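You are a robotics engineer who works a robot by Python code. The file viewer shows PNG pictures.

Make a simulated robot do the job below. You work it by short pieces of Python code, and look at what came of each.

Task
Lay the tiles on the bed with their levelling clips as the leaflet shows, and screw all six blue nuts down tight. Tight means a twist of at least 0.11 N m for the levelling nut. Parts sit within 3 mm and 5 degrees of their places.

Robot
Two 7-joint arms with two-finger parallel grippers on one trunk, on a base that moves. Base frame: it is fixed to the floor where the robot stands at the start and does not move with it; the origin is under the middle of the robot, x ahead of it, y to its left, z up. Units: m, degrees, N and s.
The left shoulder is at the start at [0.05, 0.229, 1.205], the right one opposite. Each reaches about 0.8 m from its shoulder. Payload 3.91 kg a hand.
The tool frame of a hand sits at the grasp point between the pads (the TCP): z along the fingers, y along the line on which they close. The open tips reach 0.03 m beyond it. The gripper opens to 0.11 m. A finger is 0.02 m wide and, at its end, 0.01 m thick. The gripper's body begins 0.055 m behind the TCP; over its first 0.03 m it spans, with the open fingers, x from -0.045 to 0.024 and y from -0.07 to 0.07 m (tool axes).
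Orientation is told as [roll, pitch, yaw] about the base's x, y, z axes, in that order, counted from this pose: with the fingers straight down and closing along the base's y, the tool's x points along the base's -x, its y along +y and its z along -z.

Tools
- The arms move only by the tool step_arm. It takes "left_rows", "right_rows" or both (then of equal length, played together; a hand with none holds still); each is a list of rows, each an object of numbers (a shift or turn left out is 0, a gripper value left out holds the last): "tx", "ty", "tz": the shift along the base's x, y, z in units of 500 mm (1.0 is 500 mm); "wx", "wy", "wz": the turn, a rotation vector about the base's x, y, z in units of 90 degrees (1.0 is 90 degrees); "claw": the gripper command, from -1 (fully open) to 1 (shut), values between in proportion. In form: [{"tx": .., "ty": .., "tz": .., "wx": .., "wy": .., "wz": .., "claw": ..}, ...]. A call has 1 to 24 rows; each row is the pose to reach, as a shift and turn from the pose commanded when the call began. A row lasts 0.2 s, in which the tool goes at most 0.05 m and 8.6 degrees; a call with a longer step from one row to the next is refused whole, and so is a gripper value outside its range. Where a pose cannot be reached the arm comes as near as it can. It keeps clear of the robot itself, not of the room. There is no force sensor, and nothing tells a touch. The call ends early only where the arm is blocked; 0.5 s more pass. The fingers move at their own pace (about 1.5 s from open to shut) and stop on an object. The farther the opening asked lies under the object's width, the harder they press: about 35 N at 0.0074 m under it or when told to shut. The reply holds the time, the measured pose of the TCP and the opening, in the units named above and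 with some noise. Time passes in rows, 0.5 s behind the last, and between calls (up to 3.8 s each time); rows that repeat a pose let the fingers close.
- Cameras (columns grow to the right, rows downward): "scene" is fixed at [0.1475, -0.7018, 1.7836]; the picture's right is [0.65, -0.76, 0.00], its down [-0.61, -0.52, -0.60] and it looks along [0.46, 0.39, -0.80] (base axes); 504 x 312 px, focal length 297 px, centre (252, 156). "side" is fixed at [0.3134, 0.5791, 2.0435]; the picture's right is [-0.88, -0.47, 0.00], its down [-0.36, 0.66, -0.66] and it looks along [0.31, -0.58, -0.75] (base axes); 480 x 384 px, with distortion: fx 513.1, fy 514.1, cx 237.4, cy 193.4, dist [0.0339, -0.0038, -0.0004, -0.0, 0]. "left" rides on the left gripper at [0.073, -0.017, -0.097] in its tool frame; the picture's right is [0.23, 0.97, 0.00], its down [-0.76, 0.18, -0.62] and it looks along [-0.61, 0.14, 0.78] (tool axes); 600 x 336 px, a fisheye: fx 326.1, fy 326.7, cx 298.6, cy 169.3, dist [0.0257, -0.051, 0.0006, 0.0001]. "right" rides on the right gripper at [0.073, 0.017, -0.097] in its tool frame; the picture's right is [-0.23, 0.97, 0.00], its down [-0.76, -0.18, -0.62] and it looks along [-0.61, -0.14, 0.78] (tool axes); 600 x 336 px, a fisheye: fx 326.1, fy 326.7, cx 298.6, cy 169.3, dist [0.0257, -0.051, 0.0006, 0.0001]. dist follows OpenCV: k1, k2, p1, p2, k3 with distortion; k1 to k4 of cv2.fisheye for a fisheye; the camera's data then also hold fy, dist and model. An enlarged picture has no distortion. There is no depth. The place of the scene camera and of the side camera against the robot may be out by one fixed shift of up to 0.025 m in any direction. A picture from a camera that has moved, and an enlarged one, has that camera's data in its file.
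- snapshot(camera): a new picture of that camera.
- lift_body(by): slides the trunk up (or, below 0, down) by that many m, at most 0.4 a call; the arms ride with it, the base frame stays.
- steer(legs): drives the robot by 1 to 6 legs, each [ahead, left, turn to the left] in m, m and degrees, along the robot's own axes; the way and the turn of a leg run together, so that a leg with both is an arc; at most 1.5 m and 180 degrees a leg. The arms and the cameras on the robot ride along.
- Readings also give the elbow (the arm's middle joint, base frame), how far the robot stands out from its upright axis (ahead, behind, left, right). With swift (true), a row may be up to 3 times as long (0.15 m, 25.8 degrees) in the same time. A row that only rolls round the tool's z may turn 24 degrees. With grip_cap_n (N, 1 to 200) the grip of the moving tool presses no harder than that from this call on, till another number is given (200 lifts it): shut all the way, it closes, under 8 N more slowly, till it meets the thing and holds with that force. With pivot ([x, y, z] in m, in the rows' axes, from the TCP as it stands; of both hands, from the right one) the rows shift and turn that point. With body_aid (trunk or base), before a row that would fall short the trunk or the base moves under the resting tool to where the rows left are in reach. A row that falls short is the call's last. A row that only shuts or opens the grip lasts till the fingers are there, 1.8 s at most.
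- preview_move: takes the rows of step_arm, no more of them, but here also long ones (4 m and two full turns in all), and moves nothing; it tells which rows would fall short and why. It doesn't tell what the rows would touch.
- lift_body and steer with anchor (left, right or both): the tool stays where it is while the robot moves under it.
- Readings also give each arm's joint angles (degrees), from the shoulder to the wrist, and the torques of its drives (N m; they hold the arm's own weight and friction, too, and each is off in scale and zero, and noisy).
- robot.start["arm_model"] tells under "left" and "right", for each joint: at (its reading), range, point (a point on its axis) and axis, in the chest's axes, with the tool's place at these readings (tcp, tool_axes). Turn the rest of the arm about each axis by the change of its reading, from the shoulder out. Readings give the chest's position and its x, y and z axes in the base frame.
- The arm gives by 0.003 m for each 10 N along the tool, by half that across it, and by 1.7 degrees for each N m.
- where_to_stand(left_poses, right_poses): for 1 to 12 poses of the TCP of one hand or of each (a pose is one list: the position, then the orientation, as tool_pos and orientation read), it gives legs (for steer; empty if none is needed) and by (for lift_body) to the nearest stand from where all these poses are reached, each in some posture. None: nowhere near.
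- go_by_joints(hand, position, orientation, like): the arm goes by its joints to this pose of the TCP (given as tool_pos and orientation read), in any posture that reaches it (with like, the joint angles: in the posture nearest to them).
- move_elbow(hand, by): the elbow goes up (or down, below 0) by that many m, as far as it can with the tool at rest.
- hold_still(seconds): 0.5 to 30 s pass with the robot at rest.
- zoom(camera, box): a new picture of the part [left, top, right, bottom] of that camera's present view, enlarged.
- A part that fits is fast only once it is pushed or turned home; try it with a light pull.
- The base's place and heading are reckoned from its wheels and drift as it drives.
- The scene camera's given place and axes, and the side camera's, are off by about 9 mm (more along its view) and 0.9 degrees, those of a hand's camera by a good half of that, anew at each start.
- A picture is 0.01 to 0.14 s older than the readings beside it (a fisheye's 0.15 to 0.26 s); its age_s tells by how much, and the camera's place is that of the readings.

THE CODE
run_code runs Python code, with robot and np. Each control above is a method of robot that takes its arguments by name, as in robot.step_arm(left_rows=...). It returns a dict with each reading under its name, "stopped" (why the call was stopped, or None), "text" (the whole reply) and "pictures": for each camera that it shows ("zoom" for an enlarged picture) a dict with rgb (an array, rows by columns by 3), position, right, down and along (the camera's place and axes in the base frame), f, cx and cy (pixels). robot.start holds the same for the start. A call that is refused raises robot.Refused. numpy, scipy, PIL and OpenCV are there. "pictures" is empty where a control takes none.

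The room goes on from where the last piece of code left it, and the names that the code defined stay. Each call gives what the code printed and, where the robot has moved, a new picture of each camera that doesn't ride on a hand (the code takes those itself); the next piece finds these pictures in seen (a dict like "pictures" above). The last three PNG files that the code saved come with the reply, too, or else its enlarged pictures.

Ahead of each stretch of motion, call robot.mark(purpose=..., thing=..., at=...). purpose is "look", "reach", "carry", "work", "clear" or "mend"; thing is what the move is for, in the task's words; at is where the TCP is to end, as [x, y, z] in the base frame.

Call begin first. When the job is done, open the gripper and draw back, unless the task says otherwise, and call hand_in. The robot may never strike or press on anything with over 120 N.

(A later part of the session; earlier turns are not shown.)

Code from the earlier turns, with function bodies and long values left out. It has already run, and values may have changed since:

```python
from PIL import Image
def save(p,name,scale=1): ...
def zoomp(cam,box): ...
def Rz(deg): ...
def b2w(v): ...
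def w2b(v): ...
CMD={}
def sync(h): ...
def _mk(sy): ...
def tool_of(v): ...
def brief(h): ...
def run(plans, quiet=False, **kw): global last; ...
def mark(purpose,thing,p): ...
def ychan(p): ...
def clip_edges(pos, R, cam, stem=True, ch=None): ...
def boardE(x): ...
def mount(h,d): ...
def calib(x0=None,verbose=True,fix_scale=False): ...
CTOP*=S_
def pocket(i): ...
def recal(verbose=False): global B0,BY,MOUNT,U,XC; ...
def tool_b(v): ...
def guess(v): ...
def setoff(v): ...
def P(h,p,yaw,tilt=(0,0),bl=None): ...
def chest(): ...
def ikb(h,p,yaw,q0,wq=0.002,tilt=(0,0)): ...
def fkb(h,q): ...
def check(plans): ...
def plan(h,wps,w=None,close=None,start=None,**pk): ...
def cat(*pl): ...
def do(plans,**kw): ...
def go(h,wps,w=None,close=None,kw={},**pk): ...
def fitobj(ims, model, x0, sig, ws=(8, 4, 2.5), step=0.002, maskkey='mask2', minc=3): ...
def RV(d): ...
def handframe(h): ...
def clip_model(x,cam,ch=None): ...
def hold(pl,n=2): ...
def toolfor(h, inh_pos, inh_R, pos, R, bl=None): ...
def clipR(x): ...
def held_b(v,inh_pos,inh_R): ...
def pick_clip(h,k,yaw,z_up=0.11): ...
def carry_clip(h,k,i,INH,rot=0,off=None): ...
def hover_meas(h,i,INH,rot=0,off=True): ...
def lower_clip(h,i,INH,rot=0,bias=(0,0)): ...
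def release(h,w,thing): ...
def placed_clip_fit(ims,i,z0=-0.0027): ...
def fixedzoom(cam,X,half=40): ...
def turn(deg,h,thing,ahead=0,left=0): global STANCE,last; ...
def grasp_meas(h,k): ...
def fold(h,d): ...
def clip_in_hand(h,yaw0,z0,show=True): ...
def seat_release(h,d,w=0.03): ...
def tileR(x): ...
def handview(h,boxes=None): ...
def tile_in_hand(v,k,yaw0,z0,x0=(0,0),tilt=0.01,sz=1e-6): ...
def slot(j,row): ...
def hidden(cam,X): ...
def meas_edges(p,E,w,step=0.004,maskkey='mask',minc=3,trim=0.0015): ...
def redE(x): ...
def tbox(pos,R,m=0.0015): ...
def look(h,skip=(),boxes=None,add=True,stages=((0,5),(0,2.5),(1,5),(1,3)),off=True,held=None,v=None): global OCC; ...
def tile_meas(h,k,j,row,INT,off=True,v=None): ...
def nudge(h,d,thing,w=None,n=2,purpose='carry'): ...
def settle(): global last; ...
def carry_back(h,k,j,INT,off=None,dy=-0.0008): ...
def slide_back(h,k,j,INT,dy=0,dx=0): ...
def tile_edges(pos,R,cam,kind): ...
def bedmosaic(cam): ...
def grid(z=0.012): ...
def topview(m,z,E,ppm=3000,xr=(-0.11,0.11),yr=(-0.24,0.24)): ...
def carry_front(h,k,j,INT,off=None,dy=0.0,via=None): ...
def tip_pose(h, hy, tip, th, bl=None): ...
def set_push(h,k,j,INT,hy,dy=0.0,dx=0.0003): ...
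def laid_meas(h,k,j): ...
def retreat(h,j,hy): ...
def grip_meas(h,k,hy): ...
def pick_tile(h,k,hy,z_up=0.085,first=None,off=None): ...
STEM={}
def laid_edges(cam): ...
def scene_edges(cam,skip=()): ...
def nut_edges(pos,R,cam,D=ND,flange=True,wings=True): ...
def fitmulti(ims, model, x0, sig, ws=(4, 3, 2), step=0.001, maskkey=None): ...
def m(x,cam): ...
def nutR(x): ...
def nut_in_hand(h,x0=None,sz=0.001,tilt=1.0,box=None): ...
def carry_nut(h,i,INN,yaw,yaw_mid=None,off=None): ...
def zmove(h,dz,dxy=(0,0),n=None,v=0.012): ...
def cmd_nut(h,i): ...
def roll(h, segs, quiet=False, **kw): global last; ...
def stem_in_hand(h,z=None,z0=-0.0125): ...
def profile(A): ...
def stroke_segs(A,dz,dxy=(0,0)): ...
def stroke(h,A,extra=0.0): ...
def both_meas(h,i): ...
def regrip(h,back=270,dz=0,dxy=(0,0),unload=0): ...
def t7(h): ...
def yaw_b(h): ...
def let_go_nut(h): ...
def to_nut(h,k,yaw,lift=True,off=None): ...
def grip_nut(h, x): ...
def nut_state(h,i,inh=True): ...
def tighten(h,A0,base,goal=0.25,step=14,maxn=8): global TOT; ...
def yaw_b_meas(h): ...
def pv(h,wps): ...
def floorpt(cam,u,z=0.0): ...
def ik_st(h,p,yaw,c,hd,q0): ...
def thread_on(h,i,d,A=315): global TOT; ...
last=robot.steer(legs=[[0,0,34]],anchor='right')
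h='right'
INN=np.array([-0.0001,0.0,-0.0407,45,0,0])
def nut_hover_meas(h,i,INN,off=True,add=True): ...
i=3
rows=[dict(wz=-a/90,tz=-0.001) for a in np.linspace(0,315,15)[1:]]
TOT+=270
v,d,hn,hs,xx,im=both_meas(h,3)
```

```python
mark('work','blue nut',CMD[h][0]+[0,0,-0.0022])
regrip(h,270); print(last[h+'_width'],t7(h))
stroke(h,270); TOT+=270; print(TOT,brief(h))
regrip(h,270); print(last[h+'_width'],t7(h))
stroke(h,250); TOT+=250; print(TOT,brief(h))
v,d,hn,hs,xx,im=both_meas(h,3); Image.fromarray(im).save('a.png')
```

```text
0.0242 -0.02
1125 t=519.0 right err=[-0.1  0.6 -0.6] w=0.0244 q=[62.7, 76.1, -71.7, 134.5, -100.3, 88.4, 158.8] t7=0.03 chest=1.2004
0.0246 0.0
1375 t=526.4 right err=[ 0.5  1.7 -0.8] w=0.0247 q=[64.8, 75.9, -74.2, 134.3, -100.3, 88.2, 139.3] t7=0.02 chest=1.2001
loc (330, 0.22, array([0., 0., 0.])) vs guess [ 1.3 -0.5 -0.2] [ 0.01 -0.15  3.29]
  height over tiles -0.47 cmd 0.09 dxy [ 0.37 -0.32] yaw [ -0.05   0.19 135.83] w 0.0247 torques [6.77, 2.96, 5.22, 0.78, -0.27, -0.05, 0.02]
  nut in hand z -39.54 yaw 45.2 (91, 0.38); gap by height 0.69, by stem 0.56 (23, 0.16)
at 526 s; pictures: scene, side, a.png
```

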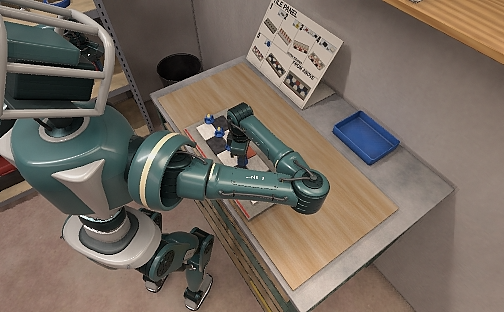

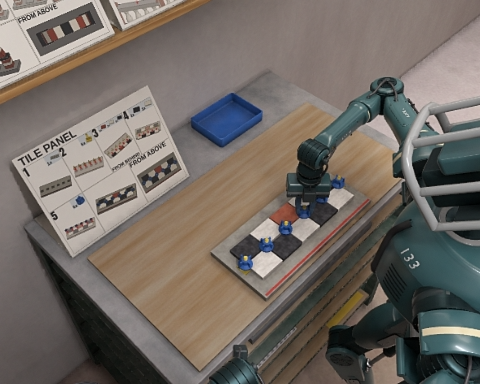

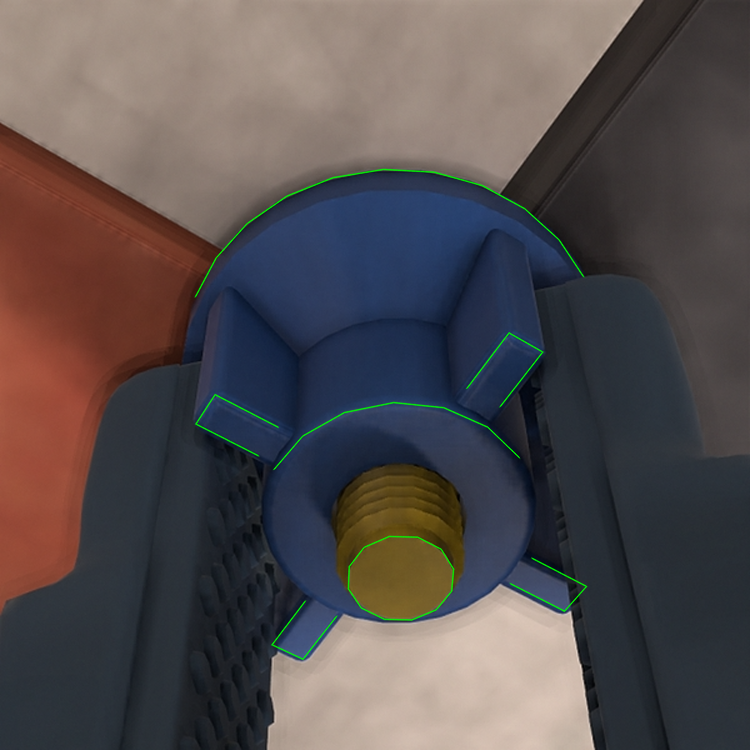

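```python
mark('work','blue nut',CMD[h][0]+[0,0,-0.0002])
regrip(h,180,dz=0.0002); print(last[h+'_width'],t7(h),(yaw_b_meas(h)-yaw_b(h)+180)%360-180)
T=tighten(h,70,0.015,goal=0.24,step=12,maxn=6)
```

```text
0.0245 -0.02 0.14319810960421364
1445 t7 0.09 twist 0.07 yaw lag -0.16 w 0.0242 j7 29.1
1457 t7 0.25 twist 0.23 yaw lag 0.34 w 0.0242 j7 40.6
1463 t7 0.28 twist 0.27 yaw lag 0.54 w 0.0241 j7 46.5
at 533 s; pictures: scene, side
```

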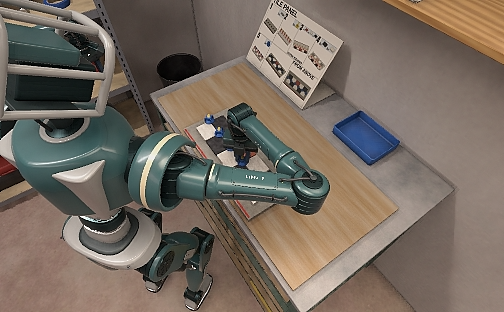

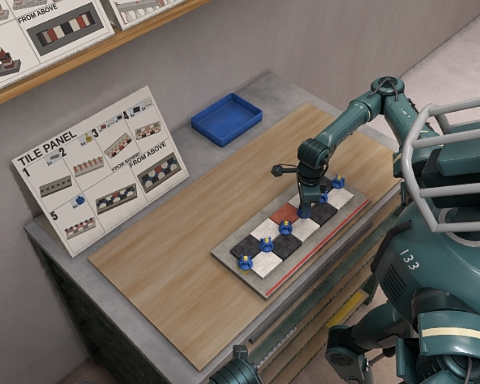

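```python
let_go_nut(h)
p0=w2b(CMD[h][0]); y0=yaw_b(h); park=[0.03,-0.42,0.18]
mark('clear','blue nut',b2w(park))
go(h,[(CMD[h][0]+[0,0,0.125-p0[2]],CMD[h][1],0.02),P(h,park,y0)],w=lambda s:0.044 if s<1 else 0.07)
ms=bedmosaic('side'); mc=bedmosaic('scene')
for i in range(6):
    r=placed_clip_fit([ms,mc],i); print(i,(r[0][:3]+[0,0,CTOP]).round(4),'pocket',pocket(i).round(4),r[1:])
Image.fromarray(topview(ms,0.012,grid())).save('a.png'); Image.fromarray(topview(mc,0.012,grid())).save('b.png')
save(zoomp('side',[5,85,195,260]),'c.png',2)
```

```text
t=536.7 right err=[0.6 1.  0.5] w=0.0704 q=[80.2, 131.7, -73.1, 105.3, -80.9, 97.5, -35.9] t7=0.04 chest=1.2
0 [0.0003 0.1958 0.0445] pocket [0.     0.1955 0.    ] ((44, 0.09),)
1 [-0.0006  0.1169  0.0445] pocket [0.     0.1173 0.    ] ((44, 0.11),)
2 [0.0005 0.0387 0.0446] pocket [0.     0.0391 0.    ] ((44, 0.09),)
3 [ 0.0001 -0.039   0.0445] pocket [ 0.     -0.0391  0.    ] ((42, 0.08),)
4 [-0.     -0.1172  0.0446] pocket [ 0.     -0.1173  0.    ] ((43, 0.08),)
5 [-0.0001 -0.1954  0.0446] pocket [ 0.     -0.1955  0.    ] ((44, 0.08),)
at 537 s; pictures: scene, side, a.png, b.png, c.png
```

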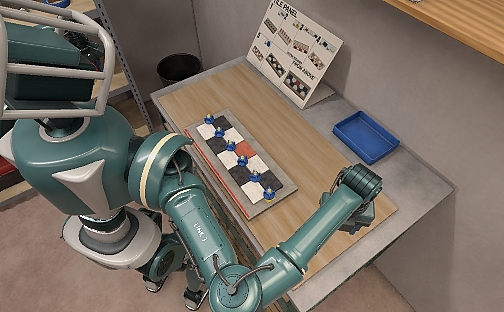

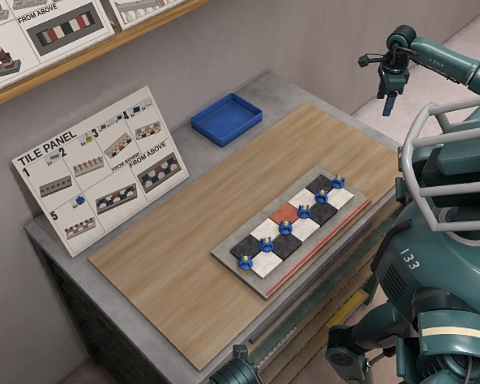

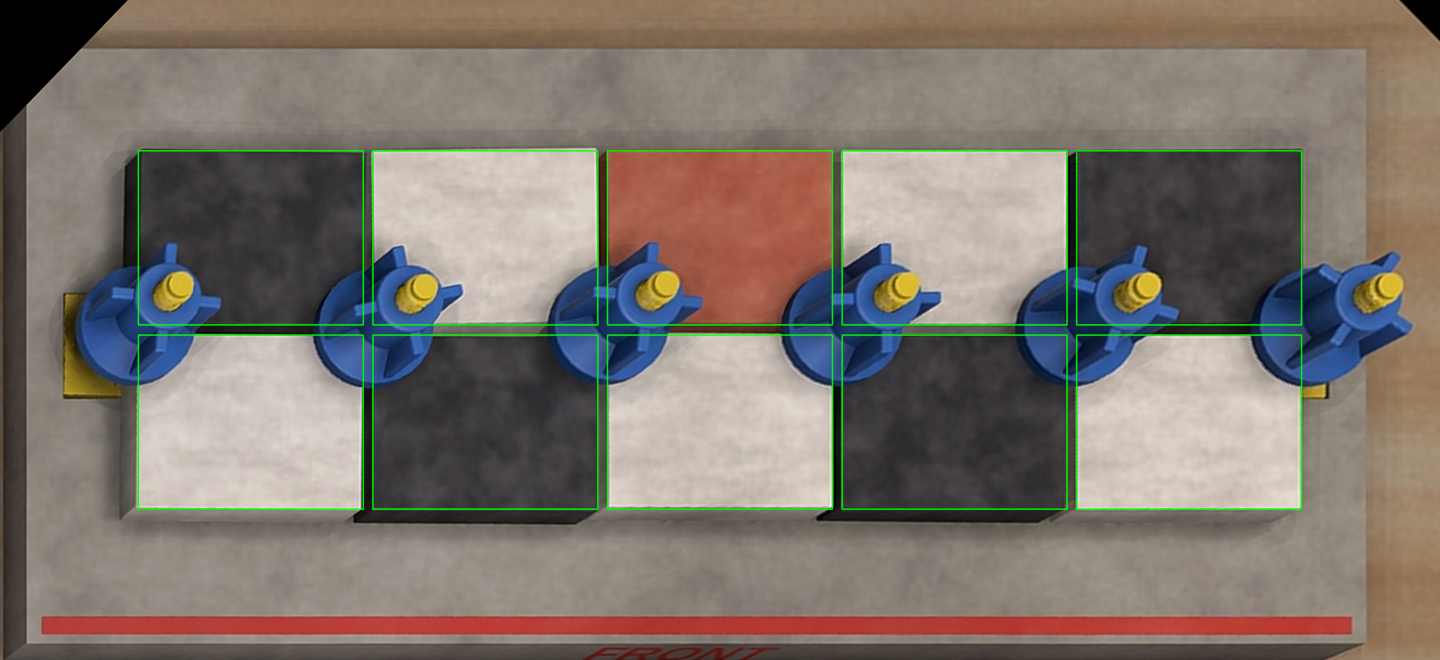

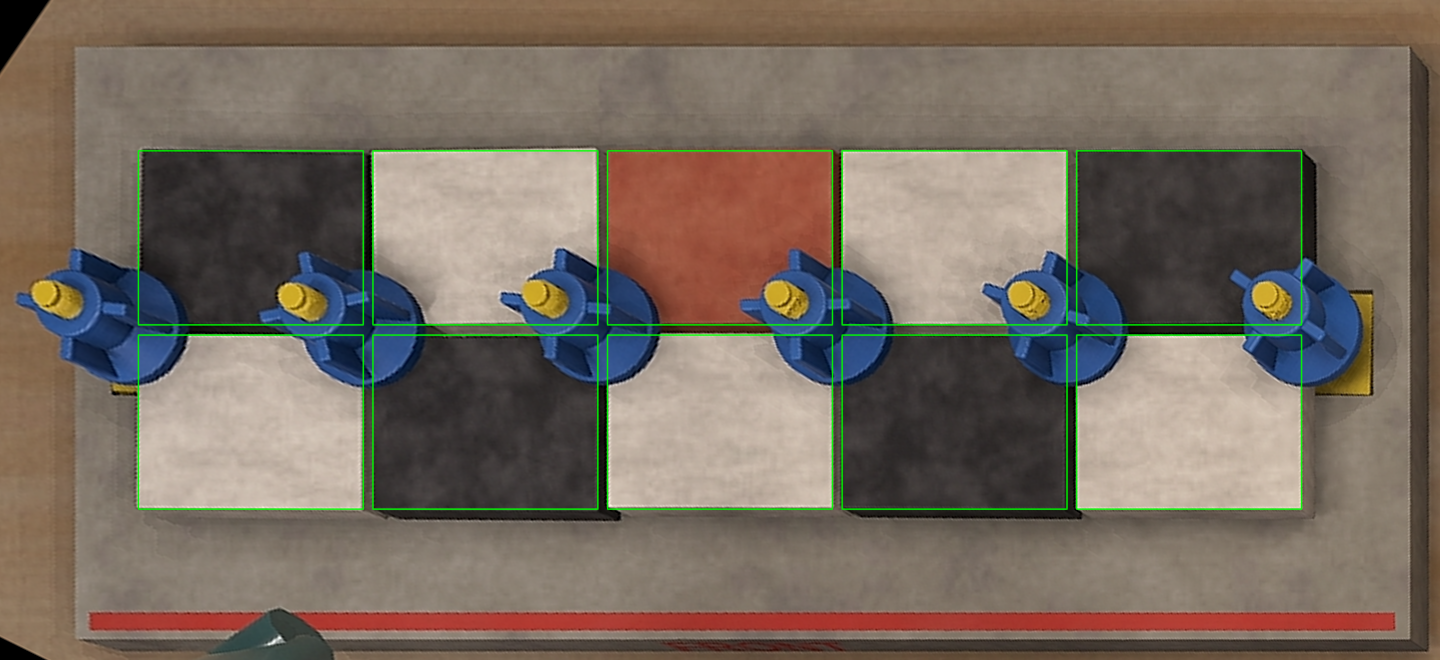

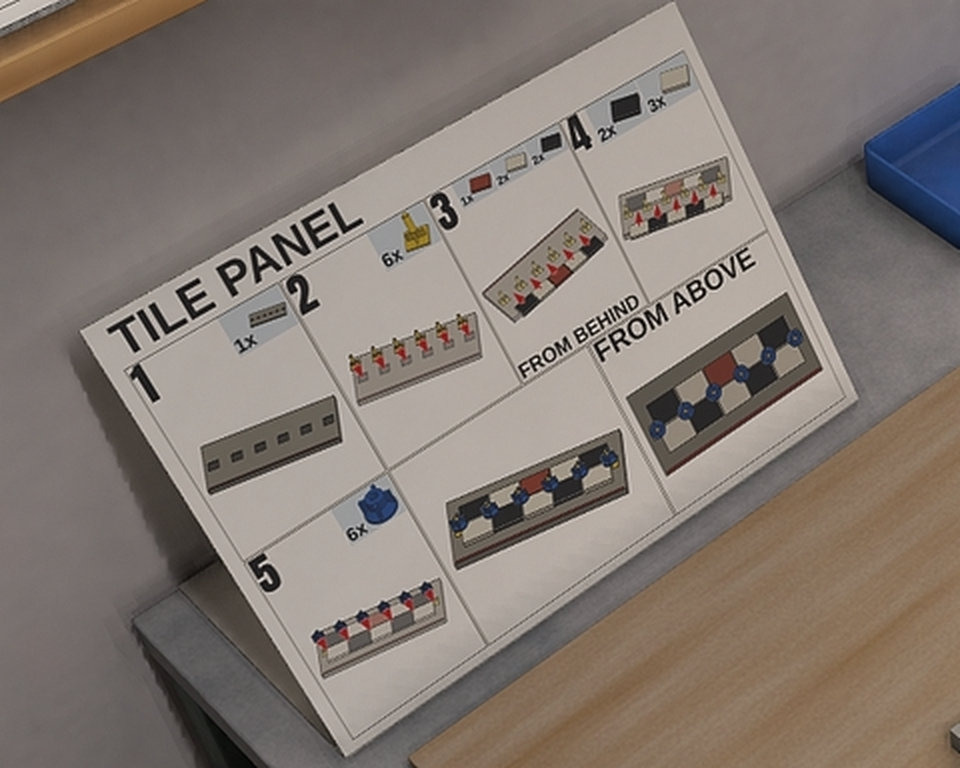

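```python
for i,yw in enumerate([None]*6):
    best=None
    for y_ in range(0,90,15):
        try:
            xx,n=fitmulti([ms,mc],lambda x,cam:[e for k,e in enumerate(nut_edges(x[:3],Rz(x[3]),cam)) if k>=12],[0,pocket(i)[1],0.012,y_],[0.001,0.001,0.002,10],ws=(6,4,2))
            if best is None or n[0]/(n[1]+0.1)>best[1][0]/(best[1][1]+0.1): best=(xx,n)
        except Exception as e: pass
    print(i,'nut dx,dy,bottom z (mm)',((best[0][:3]-[0,pocket(i)[1],0])*1000).round(2),'yaw',round(best[0][3],1),best[1])
for c,nm in (('scene','a.png'),('side','b.png')):
    Image.fromarray(np.hstack([robot.start['pictures'][c]['rgb'],robot.snapshot(camera=c)['pictures'][c]['rgb']])).resize((1500,int(750*robot.start['pictures'][c]['rgb'].shape[0]/robot.start['pictures'][c]['rgb'].shape[1]))).save(nm)
print(last['left_width'],last['right_width'])
```

```text
0 nut dx,dy,bottom z (mm) [ 0.3   0.5  11.86] yaw -5.9 (212, 0.3)
1 nut dx,dy,bottom z (mm) [-0.67 -0.39 12.09] yaw 11.3 (203, 0.25)
2 nut dx,dy,bottom z (mm) [ 0.41 -0.41 12.03] yaw -6.1 (195, 0.24)
3 nut dx,dy,bottom z (mm) [ 0.05  0.03 12.09] yaw 0.8 (201, 0.22)
4 nut dx,dy,bottom z (mm) [-0.09  0.1  12.16] yaw 72.3 (206, 0.3)
5 nut dx,dy,bottom z (mm) [-0.11 -0.16 11.99] yaw 55.0 (193, 0.22)
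0.0442 0.0704
at 537 s; pictures: a.png, b.png
```

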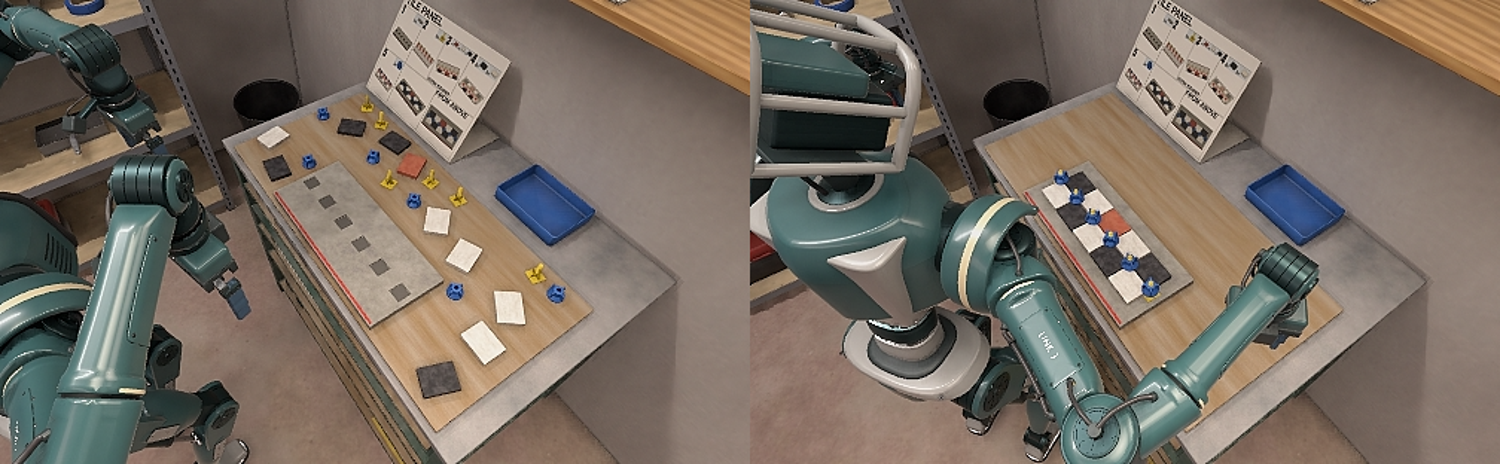

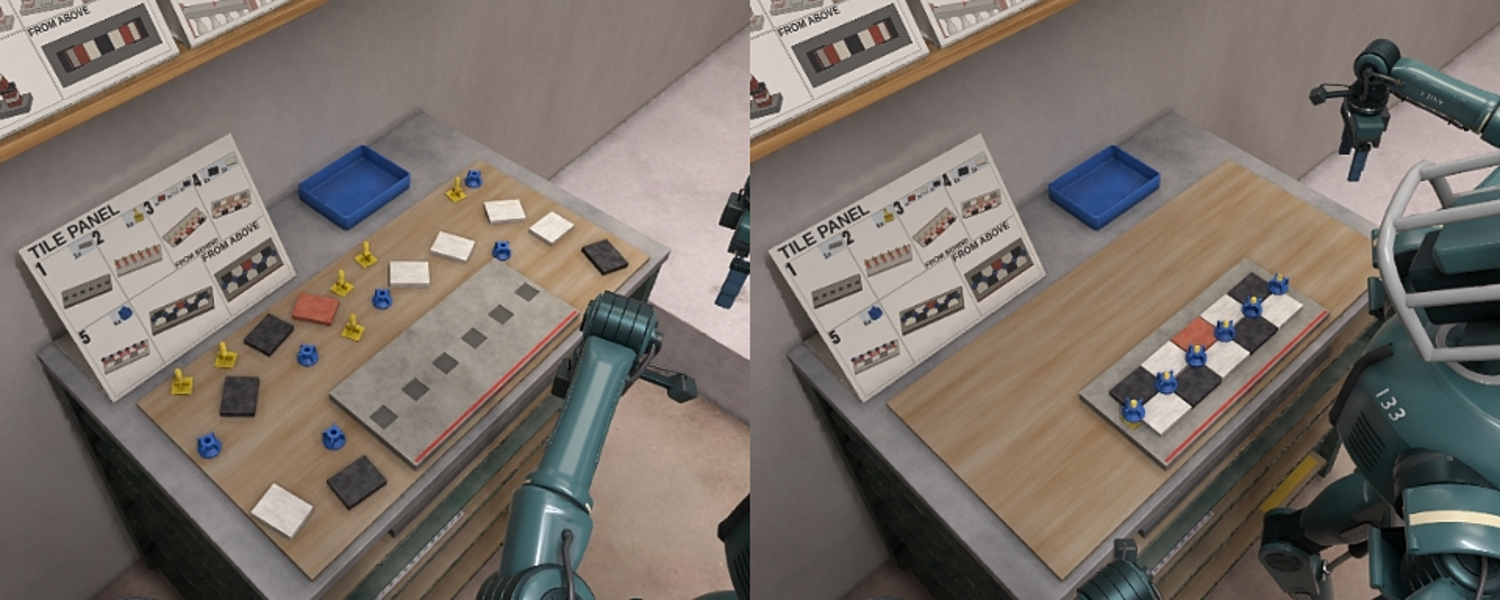

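Request:
hand_in()

```text
Handed in.
```

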